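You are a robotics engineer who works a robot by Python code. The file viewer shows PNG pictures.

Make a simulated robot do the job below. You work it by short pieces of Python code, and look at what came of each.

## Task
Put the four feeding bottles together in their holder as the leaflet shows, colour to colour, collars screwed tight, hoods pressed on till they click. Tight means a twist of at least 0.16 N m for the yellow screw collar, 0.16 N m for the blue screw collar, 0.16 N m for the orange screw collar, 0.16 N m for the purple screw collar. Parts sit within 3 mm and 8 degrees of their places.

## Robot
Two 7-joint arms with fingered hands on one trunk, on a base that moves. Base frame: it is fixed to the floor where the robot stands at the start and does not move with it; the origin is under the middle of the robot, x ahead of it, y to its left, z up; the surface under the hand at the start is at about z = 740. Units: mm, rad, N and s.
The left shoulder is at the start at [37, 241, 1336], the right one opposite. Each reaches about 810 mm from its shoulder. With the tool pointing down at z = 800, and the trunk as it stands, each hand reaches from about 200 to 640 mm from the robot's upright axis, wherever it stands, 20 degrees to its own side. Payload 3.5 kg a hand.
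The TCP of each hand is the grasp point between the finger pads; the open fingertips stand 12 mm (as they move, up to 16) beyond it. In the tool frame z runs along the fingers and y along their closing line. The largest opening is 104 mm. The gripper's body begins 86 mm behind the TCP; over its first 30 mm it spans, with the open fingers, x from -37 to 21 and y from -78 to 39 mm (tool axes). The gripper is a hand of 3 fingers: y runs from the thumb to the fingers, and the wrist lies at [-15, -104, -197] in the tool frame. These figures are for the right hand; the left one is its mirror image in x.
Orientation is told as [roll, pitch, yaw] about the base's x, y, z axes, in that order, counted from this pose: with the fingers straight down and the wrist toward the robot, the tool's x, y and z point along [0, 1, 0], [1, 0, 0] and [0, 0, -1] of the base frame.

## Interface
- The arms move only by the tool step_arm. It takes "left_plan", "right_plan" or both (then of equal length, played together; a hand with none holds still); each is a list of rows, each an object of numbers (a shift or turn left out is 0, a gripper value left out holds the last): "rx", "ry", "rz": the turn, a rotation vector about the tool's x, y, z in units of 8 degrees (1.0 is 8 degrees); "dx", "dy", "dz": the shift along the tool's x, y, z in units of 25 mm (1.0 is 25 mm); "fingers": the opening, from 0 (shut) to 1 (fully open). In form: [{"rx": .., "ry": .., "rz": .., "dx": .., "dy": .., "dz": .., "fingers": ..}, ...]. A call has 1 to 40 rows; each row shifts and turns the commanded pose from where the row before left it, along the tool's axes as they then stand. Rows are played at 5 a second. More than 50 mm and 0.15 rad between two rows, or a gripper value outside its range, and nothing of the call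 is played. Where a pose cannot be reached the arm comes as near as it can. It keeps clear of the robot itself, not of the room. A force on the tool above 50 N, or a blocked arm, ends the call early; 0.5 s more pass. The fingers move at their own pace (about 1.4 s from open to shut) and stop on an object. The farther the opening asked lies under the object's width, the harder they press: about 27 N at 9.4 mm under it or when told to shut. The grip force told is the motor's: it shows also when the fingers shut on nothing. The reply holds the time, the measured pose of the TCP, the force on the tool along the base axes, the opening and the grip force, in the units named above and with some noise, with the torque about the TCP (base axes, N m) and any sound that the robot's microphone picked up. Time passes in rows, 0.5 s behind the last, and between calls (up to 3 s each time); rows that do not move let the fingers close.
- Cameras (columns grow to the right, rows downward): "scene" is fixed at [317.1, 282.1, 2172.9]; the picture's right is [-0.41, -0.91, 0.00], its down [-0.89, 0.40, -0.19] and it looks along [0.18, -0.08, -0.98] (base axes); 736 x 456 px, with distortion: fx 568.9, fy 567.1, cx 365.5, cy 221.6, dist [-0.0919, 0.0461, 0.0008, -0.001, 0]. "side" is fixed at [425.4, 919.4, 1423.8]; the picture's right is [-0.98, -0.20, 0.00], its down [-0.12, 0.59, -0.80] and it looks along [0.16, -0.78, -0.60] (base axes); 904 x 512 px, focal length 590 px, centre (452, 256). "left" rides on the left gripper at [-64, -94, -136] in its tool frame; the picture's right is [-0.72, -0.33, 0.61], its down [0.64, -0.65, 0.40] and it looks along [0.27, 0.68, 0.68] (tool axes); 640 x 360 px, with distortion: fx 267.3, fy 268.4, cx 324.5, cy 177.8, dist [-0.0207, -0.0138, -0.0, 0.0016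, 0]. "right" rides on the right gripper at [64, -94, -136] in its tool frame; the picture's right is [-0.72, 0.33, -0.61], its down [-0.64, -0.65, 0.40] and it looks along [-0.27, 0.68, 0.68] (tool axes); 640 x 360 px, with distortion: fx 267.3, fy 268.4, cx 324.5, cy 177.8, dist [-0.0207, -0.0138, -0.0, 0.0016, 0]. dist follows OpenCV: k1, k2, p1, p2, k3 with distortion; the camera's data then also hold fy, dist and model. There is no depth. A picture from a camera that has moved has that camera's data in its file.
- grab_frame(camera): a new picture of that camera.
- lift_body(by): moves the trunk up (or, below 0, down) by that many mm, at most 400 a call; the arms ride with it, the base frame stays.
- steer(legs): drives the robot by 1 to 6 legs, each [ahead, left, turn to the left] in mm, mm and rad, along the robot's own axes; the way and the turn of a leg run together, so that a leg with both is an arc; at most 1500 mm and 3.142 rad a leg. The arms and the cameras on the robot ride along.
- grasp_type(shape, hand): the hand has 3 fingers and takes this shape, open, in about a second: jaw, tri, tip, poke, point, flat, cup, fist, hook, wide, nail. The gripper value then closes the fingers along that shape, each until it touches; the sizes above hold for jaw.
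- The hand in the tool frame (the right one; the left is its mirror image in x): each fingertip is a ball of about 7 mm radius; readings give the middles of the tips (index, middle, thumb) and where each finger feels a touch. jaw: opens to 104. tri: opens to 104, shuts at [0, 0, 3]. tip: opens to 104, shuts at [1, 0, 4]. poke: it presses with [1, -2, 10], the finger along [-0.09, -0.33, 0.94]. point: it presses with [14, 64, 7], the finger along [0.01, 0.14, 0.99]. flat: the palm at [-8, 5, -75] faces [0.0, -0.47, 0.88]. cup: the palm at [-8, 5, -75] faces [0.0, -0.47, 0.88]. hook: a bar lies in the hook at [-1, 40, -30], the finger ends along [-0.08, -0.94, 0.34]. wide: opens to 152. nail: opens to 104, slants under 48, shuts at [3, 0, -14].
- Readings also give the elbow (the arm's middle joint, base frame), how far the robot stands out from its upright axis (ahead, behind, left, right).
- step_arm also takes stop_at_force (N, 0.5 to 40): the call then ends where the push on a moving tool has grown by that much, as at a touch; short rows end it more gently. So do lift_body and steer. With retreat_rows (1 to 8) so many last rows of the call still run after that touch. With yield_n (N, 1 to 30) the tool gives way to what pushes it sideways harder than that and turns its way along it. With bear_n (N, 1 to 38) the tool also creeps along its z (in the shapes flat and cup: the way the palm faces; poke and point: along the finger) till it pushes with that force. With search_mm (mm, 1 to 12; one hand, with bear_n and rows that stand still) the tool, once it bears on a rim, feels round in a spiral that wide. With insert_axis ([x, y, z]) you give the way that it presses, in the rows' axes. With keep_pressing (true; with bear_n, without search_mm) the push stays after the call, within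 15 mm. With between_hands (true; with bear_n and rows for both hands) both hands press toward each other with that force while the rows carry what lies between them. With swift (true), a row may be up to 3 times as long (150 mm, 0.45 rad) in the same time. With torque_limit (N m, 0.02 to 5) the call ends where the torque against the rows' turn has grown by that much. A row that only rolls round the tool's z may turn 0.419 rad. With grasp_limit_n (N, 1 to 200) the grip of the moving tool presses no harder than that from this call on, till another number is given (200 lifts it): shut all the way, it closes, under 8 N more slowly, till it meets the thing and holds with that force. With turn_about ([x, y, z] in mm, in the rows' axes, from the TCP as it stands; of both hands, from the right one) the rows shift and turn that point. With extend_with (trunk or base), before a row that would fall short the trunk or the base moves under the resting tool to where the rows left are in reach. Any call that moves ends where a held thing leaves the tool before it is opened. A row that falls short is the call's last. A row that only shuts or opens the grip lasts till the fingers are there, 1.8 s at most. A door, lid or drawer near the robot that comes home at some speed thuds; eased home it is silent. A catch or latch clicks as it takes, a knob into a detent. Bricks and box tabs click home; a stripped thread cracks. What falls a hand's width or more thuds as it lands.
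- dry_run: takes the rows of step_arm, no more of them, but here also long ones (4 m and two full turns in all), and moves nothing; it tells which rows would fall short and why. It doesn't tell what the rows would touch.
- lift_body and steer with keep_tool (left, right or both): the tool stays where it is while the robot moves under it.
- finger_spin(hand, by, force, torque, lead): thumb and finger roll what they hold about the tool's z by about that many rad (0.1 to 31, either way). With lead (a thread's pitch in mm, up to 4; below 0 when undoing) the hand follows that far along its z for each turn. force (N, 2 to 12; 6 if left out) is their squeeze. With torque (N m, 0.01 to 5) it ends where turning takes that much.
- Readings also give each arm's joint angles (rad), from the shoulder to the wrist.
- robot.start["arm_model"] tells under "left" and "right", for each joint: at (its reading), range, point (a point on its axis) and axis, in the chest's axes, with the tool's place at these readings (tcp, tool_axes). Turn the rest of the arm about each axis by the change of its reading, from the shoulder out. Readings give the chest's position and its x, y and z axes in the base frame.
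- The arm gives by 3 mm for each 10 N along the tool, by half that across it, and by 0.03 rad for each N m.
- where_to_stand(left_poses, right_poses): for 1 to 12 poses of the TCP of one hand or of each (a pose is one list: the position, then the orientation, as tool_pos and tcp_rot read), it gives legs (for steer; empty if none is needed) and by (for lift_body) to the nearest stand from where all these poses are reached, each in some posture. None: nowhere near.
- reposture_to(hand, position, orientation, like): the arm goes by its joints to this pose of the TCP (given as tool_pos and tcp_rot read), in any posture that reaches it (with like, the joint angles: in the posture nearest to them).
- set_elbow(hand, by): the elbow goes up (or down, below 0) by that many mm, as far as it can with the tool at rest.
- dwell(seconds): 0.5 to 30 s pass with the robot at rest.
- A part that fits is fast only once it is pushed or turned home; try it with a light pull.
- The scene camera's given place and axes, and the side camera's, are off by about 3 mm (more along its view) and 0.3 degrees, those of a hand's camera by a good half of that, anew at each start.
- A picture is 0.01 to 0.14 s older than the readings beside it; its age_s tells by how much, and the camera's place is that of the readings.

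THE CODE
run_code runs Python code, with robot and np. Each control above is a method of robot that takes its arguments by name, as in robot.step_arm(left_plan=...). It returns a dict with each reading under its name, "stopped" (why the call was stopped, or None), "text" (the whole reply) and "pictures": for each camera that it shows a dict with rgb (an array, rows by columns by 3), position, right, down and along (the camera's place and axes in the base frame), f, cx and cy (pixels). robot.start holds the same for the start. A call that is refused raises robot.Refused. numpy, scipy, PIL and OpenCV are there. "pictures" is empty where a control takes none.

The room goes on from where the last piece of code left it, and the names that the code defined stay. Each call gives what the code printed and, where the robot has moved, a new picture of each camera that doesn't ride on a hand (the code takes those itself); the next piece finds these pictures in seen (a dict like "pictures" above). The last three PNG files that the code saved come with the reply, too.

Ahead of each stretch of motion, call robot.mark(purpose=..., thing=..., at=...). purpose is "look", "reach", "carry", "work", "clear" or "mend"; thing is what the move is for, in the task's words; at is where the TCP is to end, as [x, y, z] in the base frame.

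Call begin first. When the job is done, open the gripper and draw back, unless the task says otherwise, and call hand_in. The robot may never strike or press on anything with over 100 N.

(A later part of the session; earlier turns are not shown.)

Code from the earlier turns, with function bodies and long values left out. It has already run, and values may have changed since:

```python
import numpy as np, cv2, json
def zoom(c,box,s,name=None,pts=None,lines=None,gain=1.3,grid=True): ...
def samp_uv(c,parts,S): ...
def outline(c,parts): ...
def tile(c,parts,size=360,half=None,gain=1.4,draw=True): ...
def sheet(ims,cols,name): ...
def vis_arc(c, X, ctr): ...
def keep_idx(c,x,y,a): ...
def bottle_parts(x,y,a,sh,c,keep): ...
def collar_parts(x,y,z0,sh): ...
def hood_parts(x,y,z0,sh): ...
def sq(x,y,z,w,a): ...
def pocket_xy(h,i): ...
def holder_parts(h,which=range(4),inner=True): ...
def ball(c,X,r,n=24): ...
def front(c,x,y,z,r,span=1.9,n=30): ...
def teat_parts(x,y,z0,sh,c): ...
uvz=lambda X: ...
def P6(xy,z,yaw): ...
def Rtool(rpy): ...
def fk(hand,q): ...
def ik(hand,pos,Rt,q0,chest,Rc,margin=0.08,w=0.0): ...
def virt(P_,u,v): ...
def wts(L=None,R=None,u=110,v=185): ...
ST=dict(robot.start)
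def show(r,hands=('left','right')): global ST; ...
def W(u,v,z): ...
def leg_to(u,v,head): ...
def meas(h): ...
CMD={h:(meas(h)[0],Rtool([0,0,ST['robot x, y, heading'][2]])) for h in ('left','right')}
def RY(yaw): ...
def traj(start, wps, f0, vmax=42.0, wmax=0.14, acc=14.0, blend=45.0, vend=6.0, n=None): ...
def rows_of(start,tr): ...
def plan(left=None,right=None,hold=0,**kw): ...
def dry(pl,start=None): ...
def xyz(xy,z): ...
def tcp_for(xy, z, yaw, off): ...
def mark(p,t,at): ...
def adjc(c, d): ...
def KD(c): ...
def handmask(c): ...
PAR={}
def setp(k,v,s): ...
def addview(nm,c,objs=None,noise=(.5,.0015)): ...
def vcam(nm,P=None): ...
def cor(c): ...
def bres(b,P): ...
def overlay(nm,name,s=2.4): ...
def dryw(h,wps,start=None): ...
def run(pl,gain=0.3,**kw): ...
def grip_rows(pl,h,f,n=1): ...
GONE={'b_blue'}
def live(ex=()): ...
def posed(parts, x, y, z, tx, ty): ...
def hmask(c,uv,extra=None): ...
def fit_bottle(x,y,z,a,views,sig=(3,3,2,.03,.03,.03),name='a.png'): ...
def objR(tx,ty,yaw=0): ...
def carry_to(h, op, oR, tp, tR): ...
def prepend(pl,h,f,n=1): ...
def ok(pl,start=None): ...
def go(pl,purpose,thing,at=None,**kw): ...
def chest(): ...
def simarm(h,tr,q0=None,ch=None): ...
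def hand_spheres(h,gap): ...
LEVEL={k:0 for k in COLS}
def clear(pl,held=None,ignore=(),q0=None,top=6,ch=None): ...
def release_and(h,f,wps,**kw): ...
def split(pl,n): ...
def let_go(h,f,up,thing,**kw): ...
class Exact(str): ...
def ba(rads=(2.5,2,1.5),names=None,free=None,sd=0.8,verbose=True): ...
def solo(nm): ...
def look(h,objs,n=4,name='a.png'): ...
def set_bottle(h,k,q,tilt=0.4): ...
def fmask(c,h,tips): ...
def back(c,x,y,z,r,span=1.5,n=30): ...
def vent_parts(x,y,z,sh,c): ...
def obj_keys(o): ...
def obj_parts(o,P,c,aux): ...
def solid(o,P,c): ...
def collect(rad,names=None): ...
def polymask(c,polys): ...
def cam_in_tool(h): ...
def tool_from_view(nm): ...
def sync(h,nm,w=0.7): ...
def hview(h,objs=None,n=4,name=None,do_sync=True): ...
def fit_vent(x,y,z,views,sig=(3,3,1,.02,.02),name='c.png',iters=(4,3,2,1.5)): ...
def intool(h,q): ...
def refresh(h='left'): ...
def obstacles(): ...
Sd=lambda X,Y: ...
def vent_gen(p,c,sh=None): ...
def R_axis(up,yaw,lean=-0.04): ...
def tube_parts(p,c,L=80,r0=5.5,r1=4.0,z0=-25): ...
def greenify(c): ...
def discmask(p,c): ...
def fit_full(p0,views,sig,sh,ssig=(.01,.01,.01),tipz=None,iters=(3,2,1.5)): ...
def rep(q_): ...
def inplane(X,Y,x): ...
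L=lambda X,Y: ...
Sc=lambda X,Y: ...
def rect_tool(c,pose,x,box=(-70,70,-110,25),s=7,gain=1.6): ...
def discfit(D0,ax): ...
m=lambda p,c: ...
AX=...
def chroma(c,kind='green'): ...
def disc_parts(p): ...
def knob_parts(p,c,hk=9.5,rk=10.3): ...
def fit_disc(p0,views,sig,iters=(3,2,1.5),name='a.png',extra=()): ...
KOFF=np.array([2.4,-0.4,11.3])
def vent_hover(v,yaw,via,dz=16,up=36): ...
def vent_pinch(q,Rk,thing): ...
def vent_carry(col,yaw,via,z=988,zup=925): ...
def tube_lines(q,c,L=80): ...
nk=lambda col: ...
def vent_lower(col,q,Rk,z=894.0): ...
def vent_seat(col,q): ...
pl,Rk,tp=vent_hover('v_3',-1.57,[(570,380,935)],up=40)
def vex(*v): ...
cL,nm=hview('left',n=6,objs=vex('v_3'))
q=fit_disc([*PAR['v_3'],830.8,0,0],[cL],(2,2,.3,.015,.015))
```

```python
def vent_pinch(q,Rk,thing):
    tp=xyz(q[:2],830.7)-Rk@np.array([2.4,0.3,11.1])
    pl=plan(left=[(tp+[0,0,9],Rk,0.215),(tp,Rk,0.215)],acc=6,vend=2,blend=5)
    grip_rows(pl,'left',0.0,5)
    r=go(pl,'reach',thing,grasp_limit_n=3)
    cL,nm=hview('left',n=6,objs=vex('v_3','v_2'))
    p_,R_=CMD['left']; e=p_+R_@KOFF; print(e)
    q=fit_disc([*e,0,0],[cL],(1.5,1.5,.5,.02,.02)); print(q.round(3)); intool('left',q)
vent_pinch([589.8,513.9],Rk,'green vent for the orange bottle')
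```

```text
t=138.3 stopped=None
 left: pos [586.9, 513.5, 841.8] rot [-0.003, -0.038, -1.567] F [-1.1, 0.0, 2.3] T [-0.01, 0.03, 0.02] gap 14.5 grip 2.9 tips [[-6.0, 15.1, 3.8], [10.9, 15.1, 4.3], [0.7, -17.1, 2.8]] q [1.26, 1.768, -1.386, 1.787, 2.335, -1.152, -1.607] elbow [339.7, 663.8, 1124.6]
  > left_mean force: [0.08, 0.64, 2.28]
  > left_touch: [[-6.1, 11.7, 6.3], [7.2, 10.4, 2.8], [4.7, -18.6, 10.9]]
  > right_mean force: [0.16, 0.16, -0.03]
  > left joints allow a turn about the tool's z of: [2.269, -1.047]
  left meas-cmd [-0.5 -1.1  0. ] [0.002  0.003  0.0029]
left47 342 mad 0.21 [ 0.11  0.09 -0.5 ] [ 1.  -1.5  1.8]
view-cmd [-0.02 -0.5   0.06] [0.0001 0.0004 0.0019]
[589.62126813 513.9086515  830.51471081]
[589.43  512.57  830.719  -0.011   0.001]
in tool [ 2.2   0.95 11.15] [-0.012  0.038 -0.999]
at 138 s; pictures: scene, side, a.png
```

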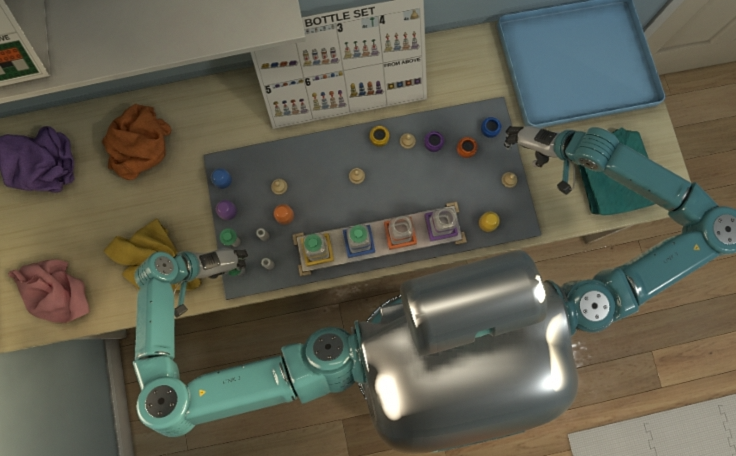

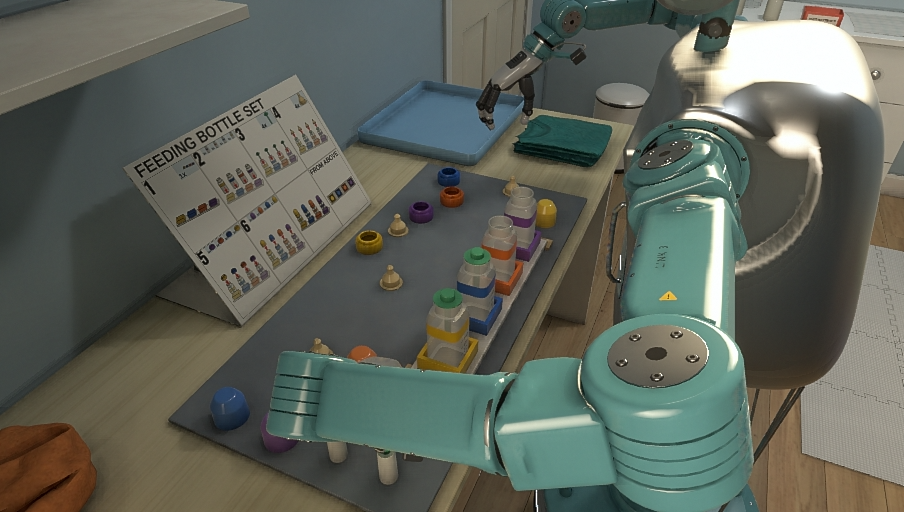

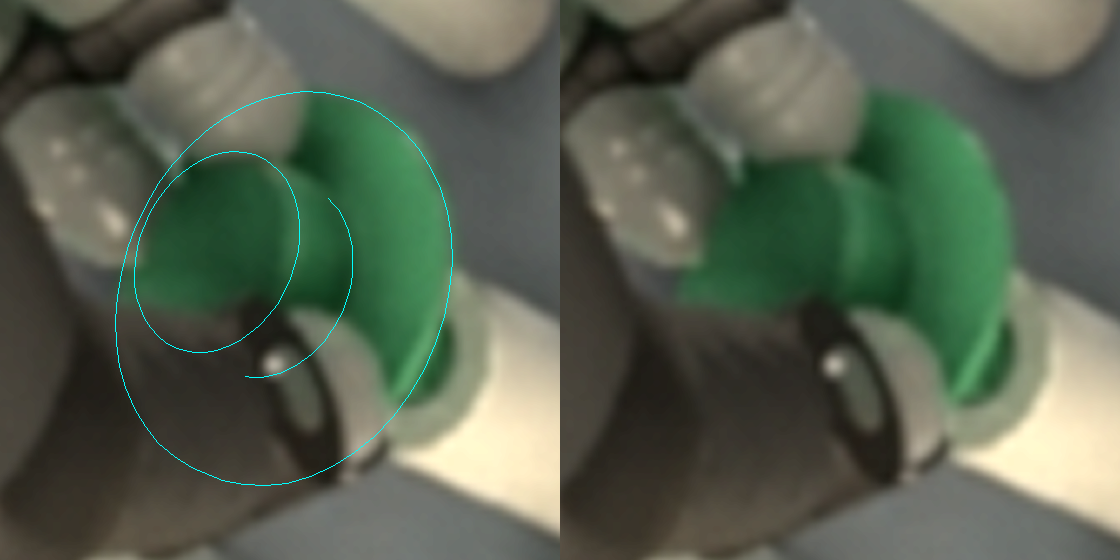

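```python
def vent_lift(col):
    p_,R_=CMD['left']
    pl={'left':[(p_+[0,0,z],R_,0.0) for z in (1.5,5,12,21,28)]}
    r=go(pl,'carry','green vent for the %s bottle'%col,at=xyz(AX[col],897.3))
    cL,nm=hview('left',n=6,objs=vex('v_3','v_2'))
    p_,R_=CMD['left']; e=p_+R_@KOFF; print(e)
    q=fit_disc([*e,0,0],[cL],(1.5,1.5,.5,.02,.02)); print(q.round(3)); intool('left',q)
vent_lift('orange')
```

```text
t=139.7 stopped=None
 left: pos [586.0, 514.7, 869.9] rot [-0.001, -0.038, -1.567] F [0.9, 0.1, -0.5] T [0.02, -0.01, 0.01] gap 14.5 grip 2.8 tips [[-6.0, 15.1, 3.8], [10.9, 15.1, 4.3], [0.7, -17.1, 2.8]] q [1.283, 1.794, -1.321, 1.808, 2.334, -1.216, -1.552] elbow [333.3, 661.3, 1134.6]
  > left_touch: [[-4.0, 9.8, 4.8], [6.5, 11.1, 3.3], [5.9, -18.1, 11.0]]
  > left joints allow a turn about the tool's z of: [2.269, -1.047]
  left meas-cmd [-1.2  0.8  0.1] [ 0.0013 -0.0002  0.0007]
left48 374 mad 0.23 [-0.07 -0.07 -0.22] [-0.1 -1.2  1. ]
view-cmd [ 0.63  0.11 -0.33] [-0.0004 -0.0008 -0.0003]
[589.70181838 514.21502185 858.30588881]
[589.503 513.31  858.352  -0.002  -0.012]
in tool [ 2.2   0.51 11.29] [-0.003  0.051 -0.999]
at 140 s; pictures: scene, side, a.png
```

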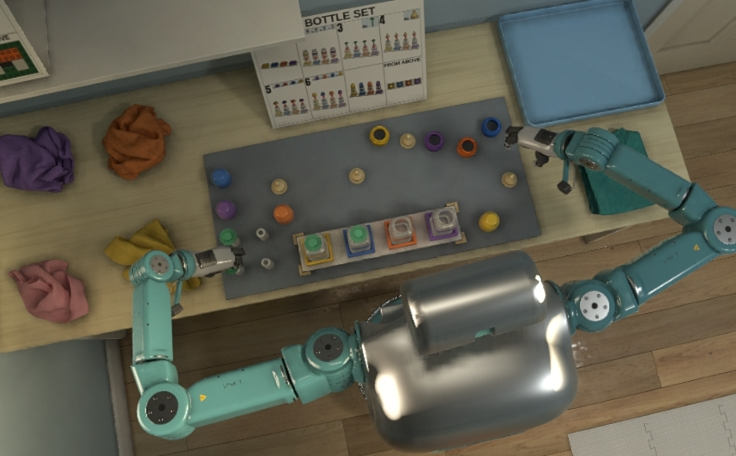

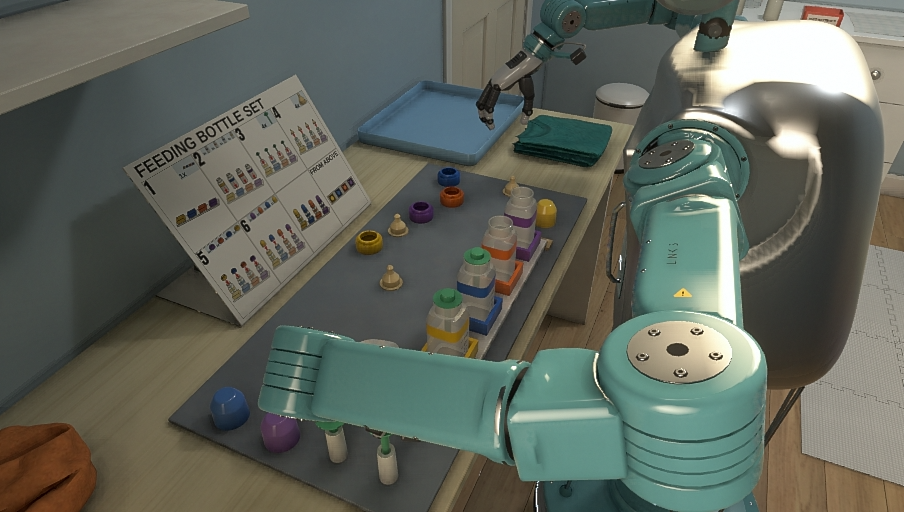

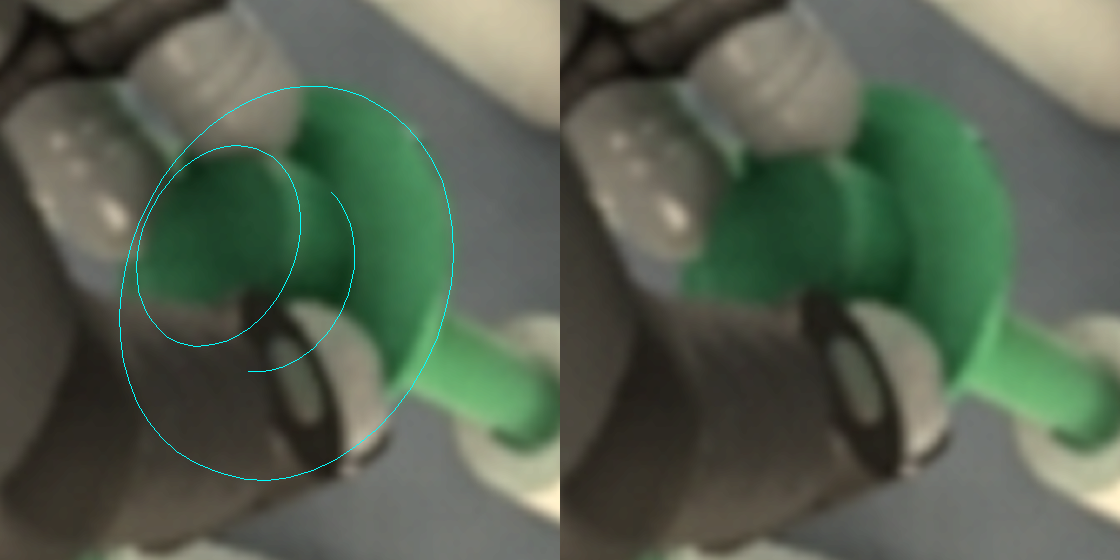

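```python
GONE.add('v_3')
pl,Rk,tp=vent_carry('orange',-1.6,[(590,380,1006),(548,190,1006)])
print([t[0].round(0) for t in pl['left']]); clear(pl,held=(6,92,16),ignore=['v_3s'])
r=go(pl,'carry','green vent for the orange bottle',at=tp)
def vent_look(col):
    cL,nm=hview('left',n=6,objs=vex())
    p_,R_=CMD['left']; e=p_+R_@KOFF; print(e)
    q=fit_disc([*e,0,0],[cL],(1.5,1.5,.5,.02,.02),name=None); print(q.round(3)); intool('left',q)
    zoom(cL,(300,180,460,320),6,'b.png',grid=False,gain=1.8,lines=tube_lines([*q[:3],0,0],cL)+outline(cL,nk(col)))
    return q
q=vent_look('orange')
```

```text
[array([587., 514., 879.]), array([587., 514., 896.]), array([587., 514., 922.]), array([587., 506., 954.]), array([588., 477., 973.]), array([589., 444., 984.]), array([589., 411., 995.]), array([ 587.,  377., 1002.]), array([ 582.,  343., 1006.]), array([ 574.,  308., 1006.]), array([ 567.,  274., 1006.]), array([ 559.,  240., 1006.]), array([ 550.,  207., 1006.]), array([ 539.,  174., 1005.]), array([ 527.,  148., 1004.]), array([ 516.,  127., 1003.]), array([509., 113., 998.]), array([507., 110., 987.]), array([507., 110., 982.])]
left rows 19 ikerr 0.2 end q [ 1.62  0.7  -1.12  2.36  1.55 -1.24  0.28] elbow [ 578.  479. 1080.] min elbow z 1080
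    [('held', 'A_orange', 5, 18), ('held', 'A_blue', 15, 13), ('held', 'A_yellow', 15, 9), ('tip', 'v_2', 48, 0), ('held', 'v_2', 49, 3), ('fing', 'v_2', 56, 0)]
t=143.9 stopped=None
 left: pos [508.4, 108.3, 982.7] rot [-0.001, -0.039, -1.597] F [-0.2, 0.1, 0.1] T [0.03, 0.0, 0.05] gap 13.9 grip 3.4 tips [[-6.0, 15.1, 3.8], [10.9, 15.1, 4.3], [1.1, -15.2, 3.3]] q [1.669, 0.721, -1.189, 2.356, 1.553, -1.185, 0.274] elbow [576.0, 485.3, 1093.3]
  > left_touch: [[-3.7, 9.1, 4.8], [6.5, 10.5, 4.2], [0.5, -9.6, 3.9]]
  > left joints allow a turn about the tool's z of: [3.491, -0.524]
  left meas-cmd [ 1.1 -1.5  0.7] [0.001 0.001 0.003]
left49 436 mad 0.18 [-0.32  0.74  0.8 ] [-1.  -0.8  1.2]
view-cmd [-0.04  0.25 -0.34] [0.0001 0.0001 0.0016]
[509.98252059 109.40095993 970.66218425]
[510.344 108.594 970.777   0.011  -0.01 ]
in tool [ 2.78  0.4  11.22] [ 0.01   0.05  -0.999]
at 144 s; pictures: scene, side, b.png
```

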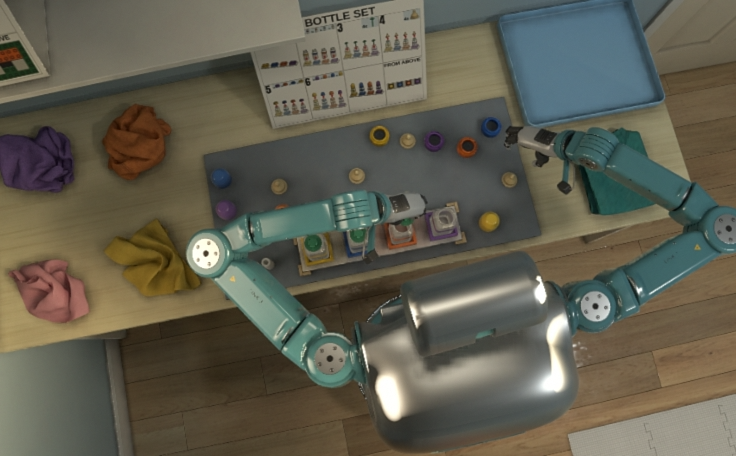

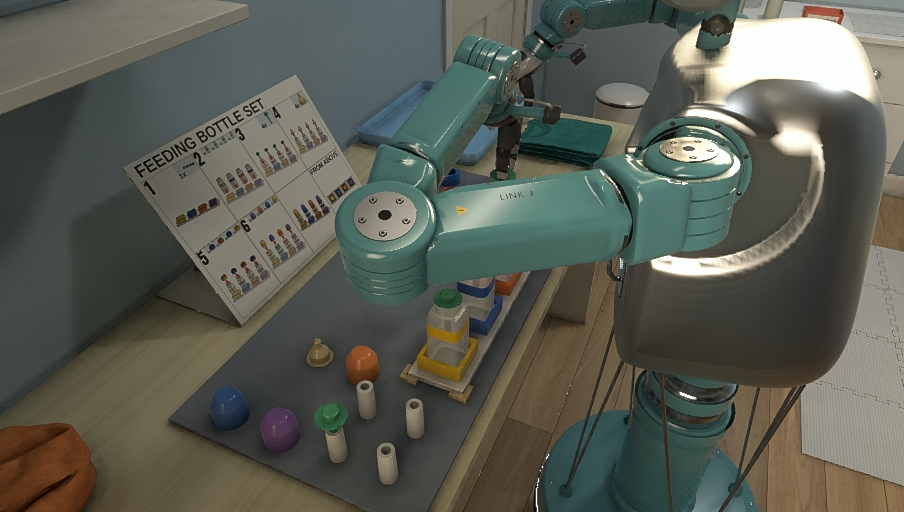

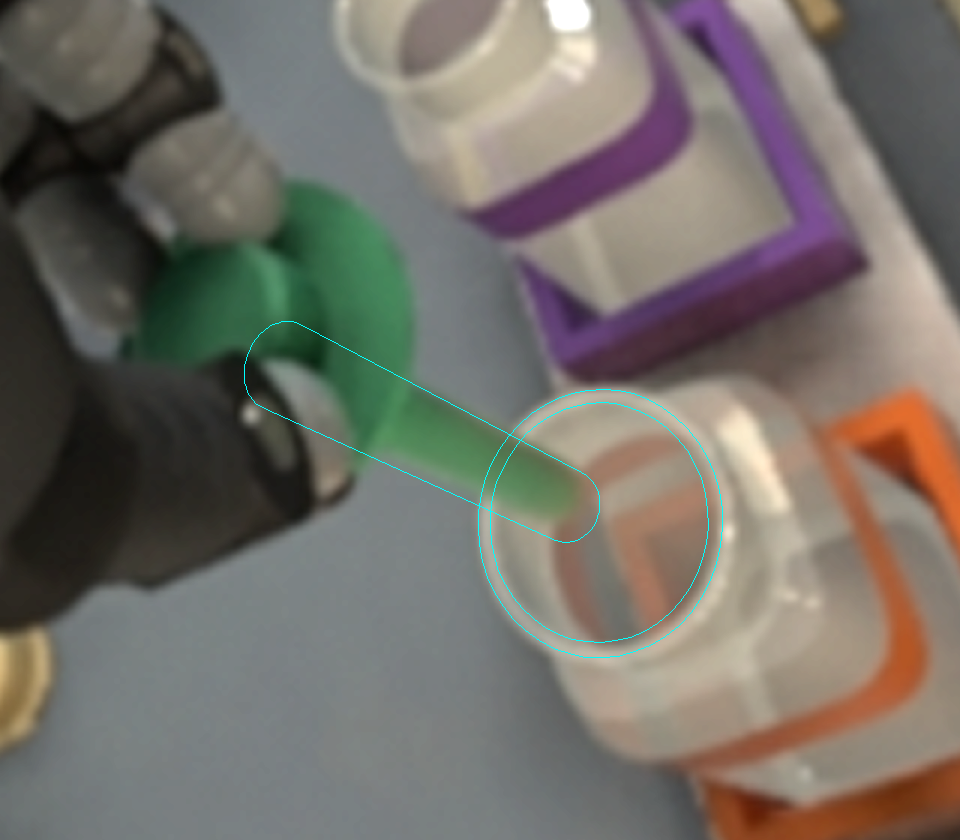

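```python
q=vent_lower('orange',q,Rk)
if np.linalg.norm(q[:2]-AX['orange'])<2 and ST['left_finger_gap']>12: q=vent_seat('orange',q)
```

```text
t=145.5 stopped=None
 left: pos [507.8, 109.7, 905.2] rot [0.006, -0.043, -1.598] F [-0.3, 0.2, -0.1] T [-0.02, 0.0, -0.02] gap 14.2 grip 3.3 tips [[-5.9, 14.1, 3.9], [10.9, 15.1, 4.3], [1.1, -15.2, 3.3]] q [1.482, 0.756, -1.312, 2.389, 1.297, -1.091, 0.239] elbow [563.9, 496.5, 1048.0]
  > left_touch: [[-3.7, 9.4, 3.8], [8.0, 10.2, 3.5], [2.2, -10.1, 4.2]]
  > left joints allow a turn about the tool's z of: [3.491, -0.349]
  left meas-cmd [ 0.7 -0.5 -0. ] [-0.0032 -0.0059  0.0022]
left50 417 mad 0.18 [ 1.29 -0.08 -0.11] [-0.2  1.2  0.2]
view-cmd [ 0.52  0.07 -0.15] [-0.0019 -0.0051  0.0018]
[510.13 109.95 893.83] [510.97  108.796 893.993  -0.009   0.004] err [ 1.29 -0.86]
in tool [ 3.27  0.73 11.19] [-0.004  0.038 -0.999]
t=147.2 stopped=stopped in row 5 (left hand): the force on the tool changed by as much as was asked; the commanded pose now lies on the row's line, as far along as the tool got
 left: pos [506.9, 110.6, 899.2] rot [0.006, -0.043, -1.598] F [0.3, -0.4, 0.9] T [0.01, 0.0, 0.02] gap 14.2 grip 3.1 tips [[-5.9, 14.1, 3.9], [10.9, 15.1, 4.3], [1.1, -15.2, 3.3]] q [1.463, 0.761, -1.323, 2.395, 1.272, -1.084, 0.236] elbow [563.1, 498.2, 1043.1]
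  > left_touch: [[-4.0, 10.0, 5.1], [7.4, 9.7, 3.5], [1.3, -10.7, 5.7]]
  > left joints allow a turn about the tool's z of: [3.665, -0.349]
  > stopped in row 5 (left hand): the force on the tool changed by as much as was asked; the commanded pose now lies on the row's line, as far along as the tool got
  left meas-cmd [ 0.5 -0.4  4.1] [-0.0009 -0.0006  0.0003]
  CMD reset
left51 420 mad 0.19 [0.33 0.07 0.68] [-1.5 -1.6  1.4]
view-cmd [-0.38  0.83 -1.67] [ 0.0004  0.0002 -0.0001]
[509.1  111.03 886.74] [509.647 110.102 886.971   0.01   -0.001] err [-0.03  0.44]
in tool [ 2.97  0.52 11.11] [ 0.016  0.043 -0.999]
at 147 s; pictures: scene, side, a.png
```

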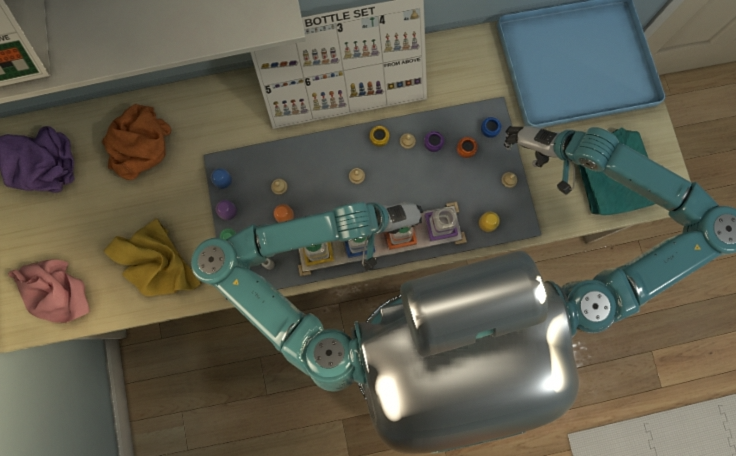

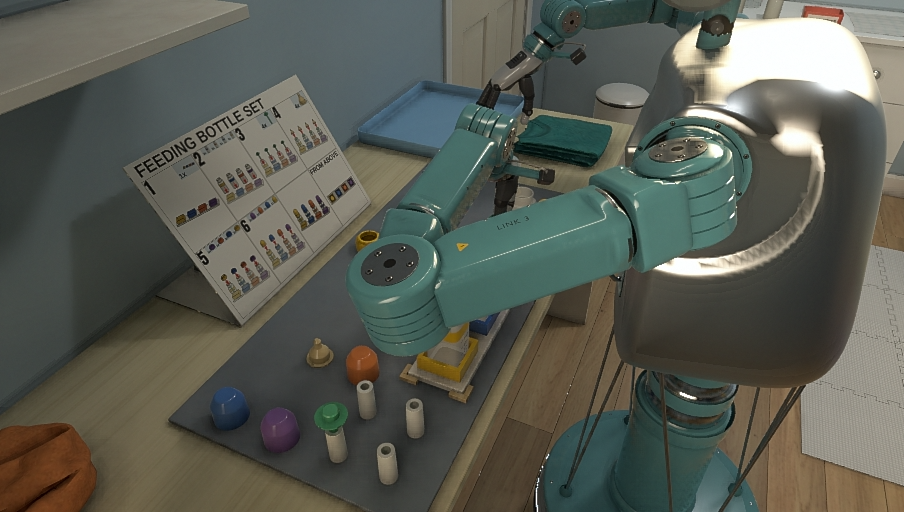

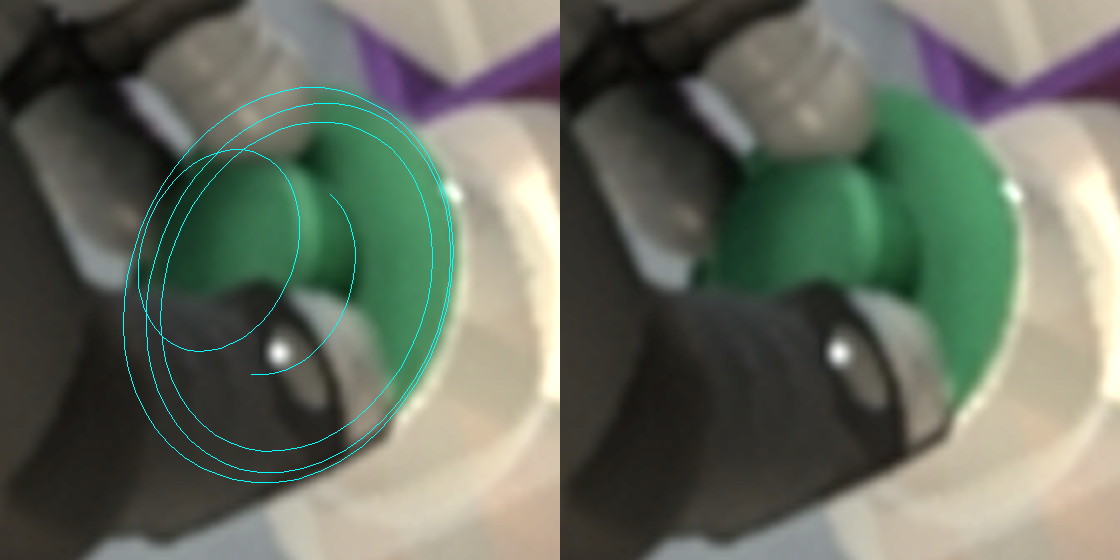

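```python
LEVEL['orange']=2
pl,Rk,tp=vent_hover('v_2',-1.57,[(600,330,935)],up=40)
print([t[0].round(0) for t in pl['left']]); clear(pl)
r=go(pl,'reach','green vent for the purple bottle',at=tp)
cL,nm=hview('left',n=6,objs=vex('v_2'))
q=fit_disc([*PAR['v_2'],830.8,0,0],[cL],(2,2,.3,.015,.015)); print(q.round(3),PAR['v_2']); intool('left',q)
```

```text
[array([507., 111., 898.]), array([507., 111., 908.]), array([507., 113., 929.]), array([519., 139., 938.]), array([534., 176., 937.]), array([550., 212., 937.]), array([565., 249., 936.]), array([581., 286., 936.]), array([596., 322., 934.]), array([611., 359., 930.]), array([624., 396., 923.]), array([637., 433., 916.]), array([650., 467., 910.]), array([658., 491., 898.]), array([661., 497., 878.]), array([661., 497., 864.]), array([661., 497., 858.])]
left rows 17 ikerr 0.3 end q [ 1.27  1.53 -1.23  1.55  2.25 -1.28 -1.5 ] elbow [ 403.  647. 1100.] min elbow z 1044
    [('tip', 'A_orange', -10, 0), ('thumb', 'A_orange', 4, 0), ('fing', 'A_orange', 5, 0), ('tip', 'v_2', 6, 16), ('thumb', 'v_2', 21, 16), ('fing', 'v_2', 22, 16)]
t=151.8 stopped=None
 left: pos [661.8, 497.6, 856.9] rot [-0.007, -0.038, -1.574] F [-0.2, 0.9, 0.0] T [-0.02, -0.01, 0.01] gap 23.6 grip 0.1 tips [[-6.2, 18.0, 3.4], [10.8, 19.1, 3.1], [-0.2, -19.5, 2.2]] q [1.155, 1.511, -1.108, 1.536, 2.234, -1.3, -1.489] elbow [406.6, 647.1, 1098.7]
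  > left joints allow a turn about the tool's z of: [1.92, -1.047]
  left meas-cmd [ 1.2  0.3 -1.4] [ 0.002   0.007  -0.0043]
left52 440 mad 0.25 [-0.18 -0.27  0.6 ] [ 0.1 -0.5 -0.2]
view-cmd [ 1.08 -0.15 -0.97] [-0.0002  0.0034 -0.0026]
[662.444 497.385 830.743   0.002  -0.03 ] [663.03647211 497.23239872]
in tool [ 0.82 -1.16 26.44] [-0.002  0.069 -0.998]
at 152 s; pictures: scene, side, a.png
```

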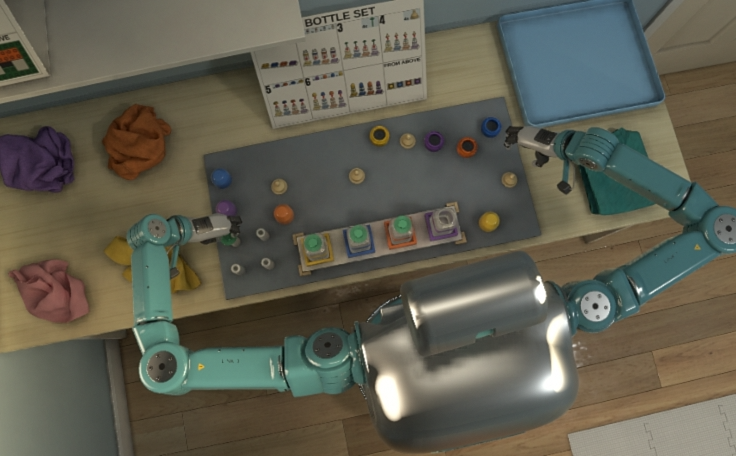

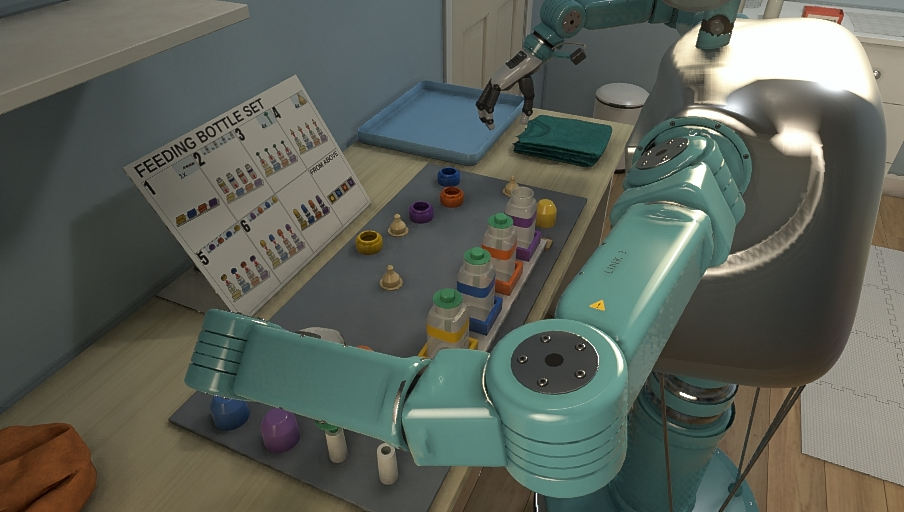

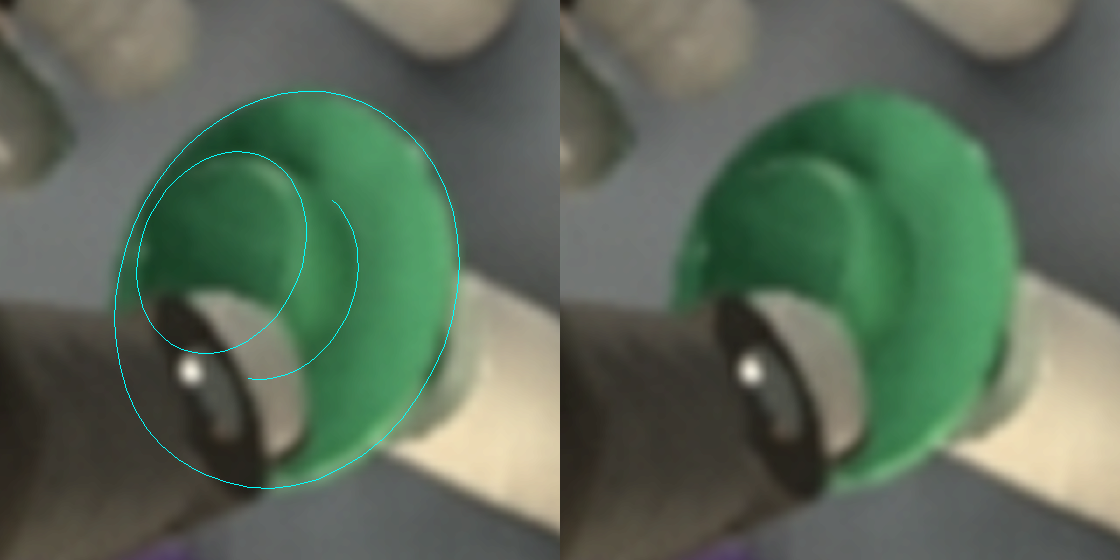

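```python
vent_pinch([662.6,497.5],Rk,'green vent for the purple bottle')
if 12.5<ST['left_finger_gap']<17.5: vent_lift('purple')
```

```text
t=154.0 stopped=None
 left: pos [659.5, 498.8, 843.4] rot [0.002, -0.039, -1.572] F [-1.5, 0.2, 2.3] T [0.06, 0.01, -0.01] gap 14.3 grip 2.9 tips [[-5.6, 11.7, 3.8], [10.6, 13.5, 4.5], [-0.3, -17.1, 3.3]] q [1.124, 1.515, -1.126, 1.538, 2.248, -1.257, -1.529] elbow [406.1, 645.1, 1094.3]
  > left_mean force: [-0.17, 0.21, 0.82]
  > left_touch: [[-3.9, 8.2, 4.6], [8.8, 8.3, 3.9], [0.4, -13.5, 6.0]]
  > right_mean force: [0.29, -0.08, -0.11]
  > left joints allow a turn about the tool's z of: [1.92, -0.873]
  left meas-cmd [-0.7  0.6  1.6] [ 0.001  -0.002  -0.0019]
left53 431 mad 0.24 [-0.16 -0.16  0.45] [ 0.7 -0.9  2.3]
view-cmd [-0.46 -0.02  0.71] [-0.0018 -0.002  -0.0027]
[662.09340387 498.3288628  831.45805584]
[663.216 499.625 831.225  -0.013   0.001]
in tool [ 3.52 -1.71 11.48] [-0.011  0.04  -0.999]
t=155.4 stopped=None
 left: pos [660.3, 497.8, 870.0] rot [0.002, -0.039, -1.572] F [-0.2, 0.6, -0.1] T [0.0, 0.01, -0.04] gap 14.3 grip 2.6 tips [[-5.6, 11.7, 3.8], [10.6, 13.5, 4.5], [-0.3, -17.1, 3.3]] q [1.161, 1.532, -1.082, 1.557, 2.239, -1.316, -1.473] elbow [402.4, 649.1, 1102.5]
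  > left_touch: [[-4.1, 8.3, 5.4], [9.0, 7.5, 3.8], [2.2, -12.4, 3.8]]
  > left joints allow a turn about the tool's z of: [2.094, -1.047]
  left meas-cmd [ 0.6 -0.6 -0.8] [0.002  0.     0.0006]
left54 481 mad 0.25 [0.18 0.27 0.3 ] [0.8 0.1 2.2]
view-cmd [ 0.39 -0.45 -0.3 ] [-0.001  -0.0003 -0.0013]
[662.55818847 497.83558772 859.02281889]
[664.094 499.047 858.882  -0.013   0.01 ]
in tool [ 3.93 -1.62 11.39] [-0.011  0.031 -0.999]
at 155 s; pictures: scene, side, a.png
```

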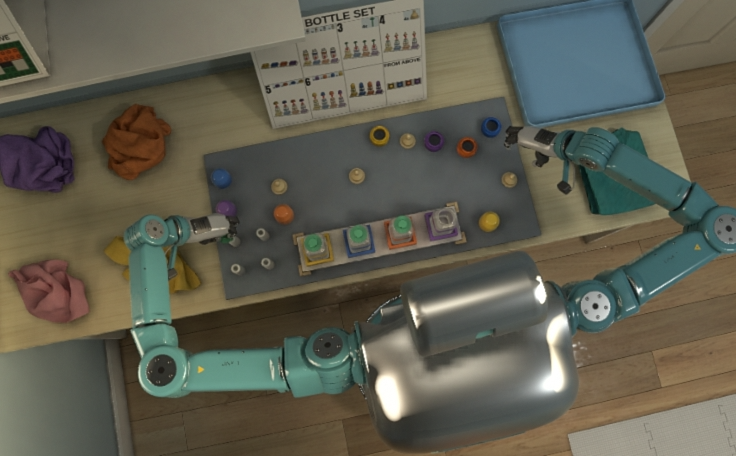

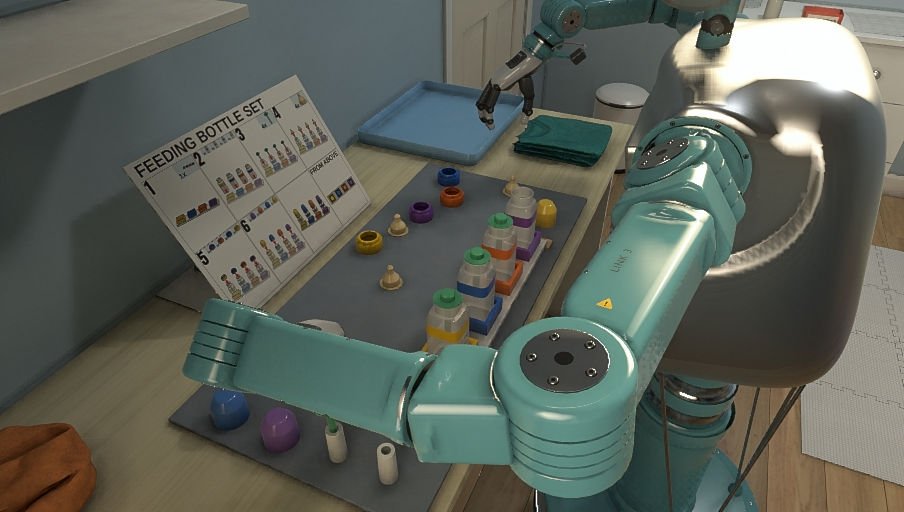

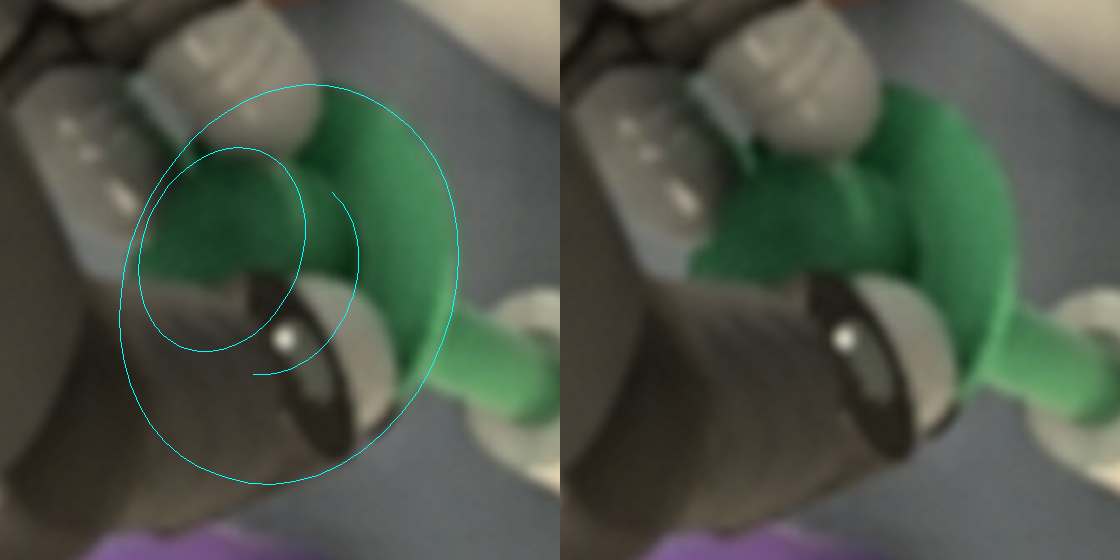

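```python
GONE.add('v_2')
pl,Rk,tp=vent_carry('purple',-1.6,[(630,350,1000),(548,110,1003)])
print([t[0].round(0) for t in pl['left']]); clear(pl,held=(6,92,16),ignore=['v_2s'])
r=go(pl,'carry','green vent for the purple bottle',at=tp)
q=vent_look('purple')
```

```text
[array([660., 498., 879.]), array([660., 498., 897.]), array([660., 498., 923.]), array([658., 489., 954.]), array([652., 459., 970.]), array([646., 426., 979.]), array([639., 393., 988.]), array([631., 360., 995.]), array([622., 327., 999.]), array([ 611.,  294., 1001.]), array([ 600.,  261., 1001.]), array([ 588.,  228., 1002.]), array([ 577.,  195., 1002.]), array([ 566.,  162., 1002.]), array([ 553.,  129., 1003.]), array([ 539.,   98., 1003.]), array([ 521.,   68., 1003.]), array([ 506.,   44., 1002.]), array([ 493.,   24., 1002.]), array([485.,  11., 998.]), array([483.,   8., 987.]), array([483.,   8., 982.])]
left rows 22 ikerr 0.3 end q [ 1.69  0.33 -1.25  2.17  1.36 -1.25  0.47] elbow [ 602.  367. 1092.] min elbow z 1085
    [('held', 'A_purple', 5, 21), ('held', 'A_orange', 13, 15), ('held', 'A_blue', 24, 12), ('held', 'A_yellow', 34, 9), ('held', 'v_3s', 54, 0), ('held', 'h_purple', 56, 0)]
t=160.2 stopped=None
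 left: pos [484.7, 7.5, 982.2] rot [-0.003, -0.037, -1.6] F [0.8, -0.9, -0.6] T [0.03, -0.01, 0.0] gap 14.4 grip 3.1 tips [[-5.6, 11.7, 3.8], [10.6, 13.5, 4.5], [-0.3, -17.1, 3.3]] q [1.682, 0.319, -1.243, 2.157, 1.361, -1.253, 0.459] elbow [598.9, 366.6, 1089.2]
  > left_touch: [[-1.6, 8.0, 4.0], [9.1, 7.8, 3.7], [1.2, -10.8, 4.0]]
  > left joints allow a turn about the tool's z of: [3.316, -2.793]
  left meas-cmd [ 2.  -0.3  0.2] [ 0.0031  0.0029 -0.0001]
left55 296 mad 0.2 [0.11 0.68 0.13] [-1.5 -1.3  0.5]
view-cmd [ 1.07 -0.62 -1.72] [0.0035 0.0029 0.0017]
[486.37793863   7.16337697 969.54417636]
[488.782   8.081 969.367   0.005  -0.016]
in tool [ 4.78 -1.39 11.43] [ 0.003  0.052 -0.999]
at 160 s; pictures: scene, side, b.png
```

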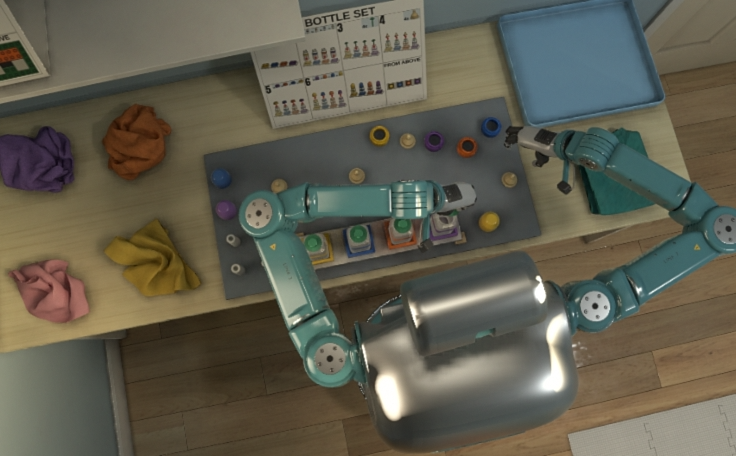

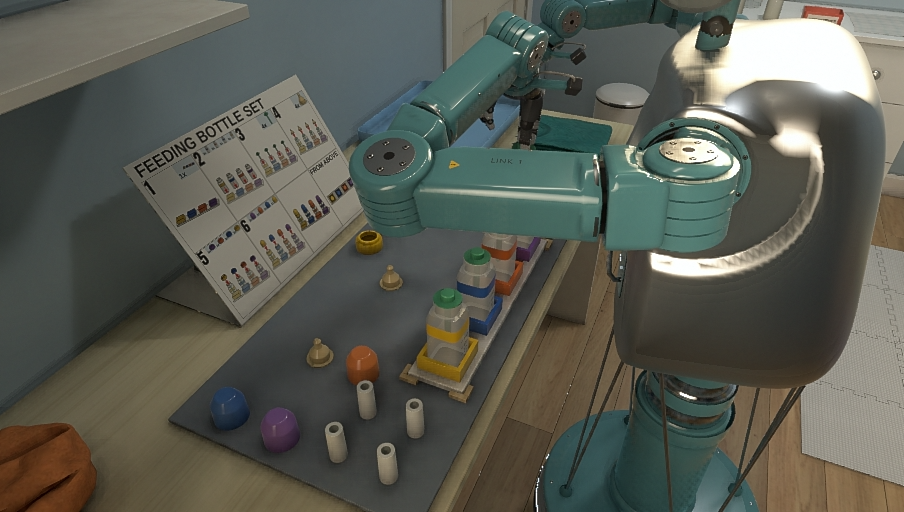

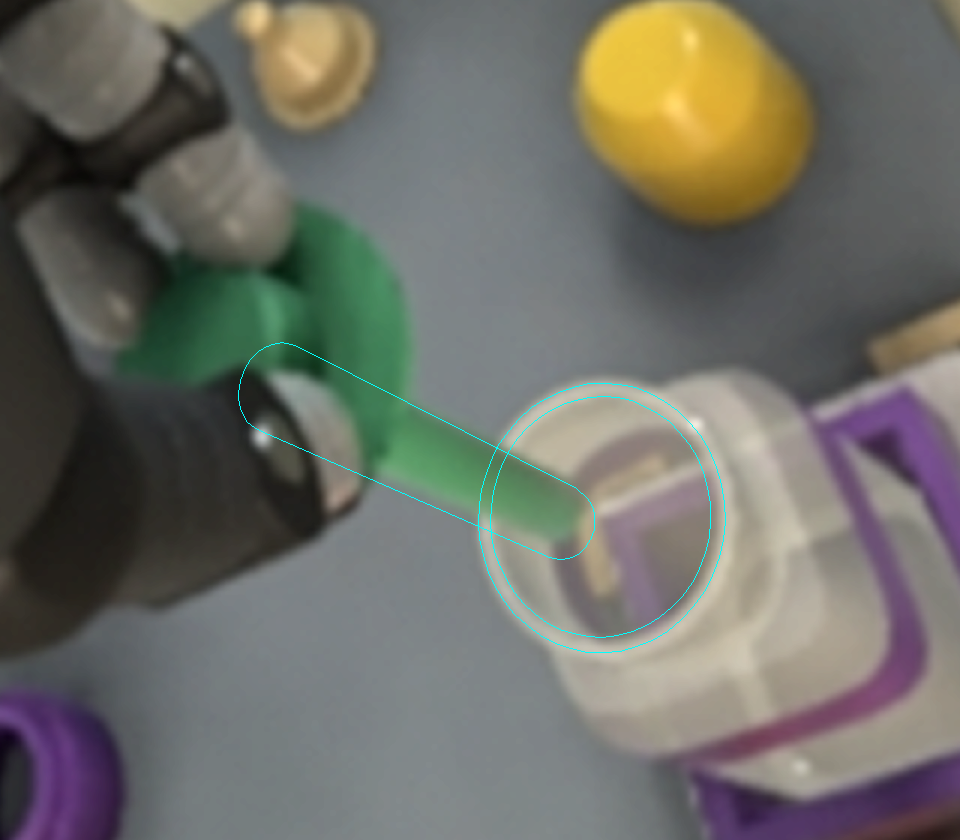

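```python
KOFF=np.array([4.9,-1.4,11.3])
q=vent_lower('purple',q,Rk)
if np.linalg.norm(q[:2]-AX['purple'])<2 and ST['left_finger_gap']>12: q=vent_seat('purple',q)
```

```text
t=161.8 stopped=None
 left: pos [481.1, 6.6, 905.2] rot [0.004, -0.041, -1.599] F [0.9, 0.0, 0.5] T [0.0, 0.04, 0.0] gap 14.4 grip 2.6 tips [[-5.6, 11.7, 3.8], [10.6, 13.5, 4.5], [-0.3, -17.1, 3.3]] q [1.538, 0.349, -1.395, 2.194, 1.136, -1.157, 0.461] elbow [594.9, 374.2, 1045.9]
  > left_touch: [[-2.7, 8.3, 3.7], [9.7, 8.0, 3.9], [1.6, -10.4, 3.0]]
  > left joints allow a turn about the tool's z of: [3.491, -2.269]
  left meas-cmd [ 0.9 -0.2 -0.2] [-0.0011 -0.004   0.0012]
left56 253 mad 0.25 [ 0.09 -0.08 -0.12] [ 0.2 -0.1  0. ]
view-cmd [ 0.23 -0.29 -0.47] [-0.0005 -0.0047  0.0016]
[485.6    7.36 893.69] [485.487   7.141 893.554   0.005   0.005] err [ 0.44 -0.49]
in tool [ 4.8  -1.18 11.45] [ 0.009  0.035 -0.999]
t=163.7 stopped=stopped in row 5 (left hand): the force on the tool changed by as much as was asked; the commanded pose now lies on the row's line, as far along as the tool got
 left: pos [480.4, 7.8, 897.1] rot [0.004, -0.039, -1.599] F [0.4, -0.3, 0.6] T [-0.02, 0.01, -0.01] gap 14.4 grip 3.2 tips [[-5.6, 11.7, 3.8], [10.6, 13.5, 4.5], [-0.3, -17.1, 3.3]] q [1.52, 0.353, -1.408, 2.196, 1.114, -1.15, 0.461] elbow [594.0, 376.2, 1039.6]
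  > left_touch: [[-2.1, 8.6, 4.1], [9.9, 9.3, 4.6], [1.8, -12.5, 5.2]]
  > left joints allow a turn about the tool's z of: [3.491, -0.349]
  > stopped in row 5 (left hand): the force on the tool changed by as much as was asked; the commanded pose now lies on the row's line, as far along as the tool got
  left meas-cmd [0.2 0.8 1.6] [ 0.0016  0.0005 -0.0003]
  CMD reset
left57 249 mad 0.24 [-0.21  0.47  0.36] [-1.4 -1.3 -0.1]
view-cmd [-0.66 -1.04  0.28] [ 0.0005 -0.0018  0.0005]
[484.92   7.89 885.98] [484.75    7.162 885.937   0.009  -0.023] err [-0.3  -0.47]
in tool [ 4.75 -0.67 11.37] [ 0.015  0.061 -0.998]
at 164 s; pictures: scene, side, a.png
```

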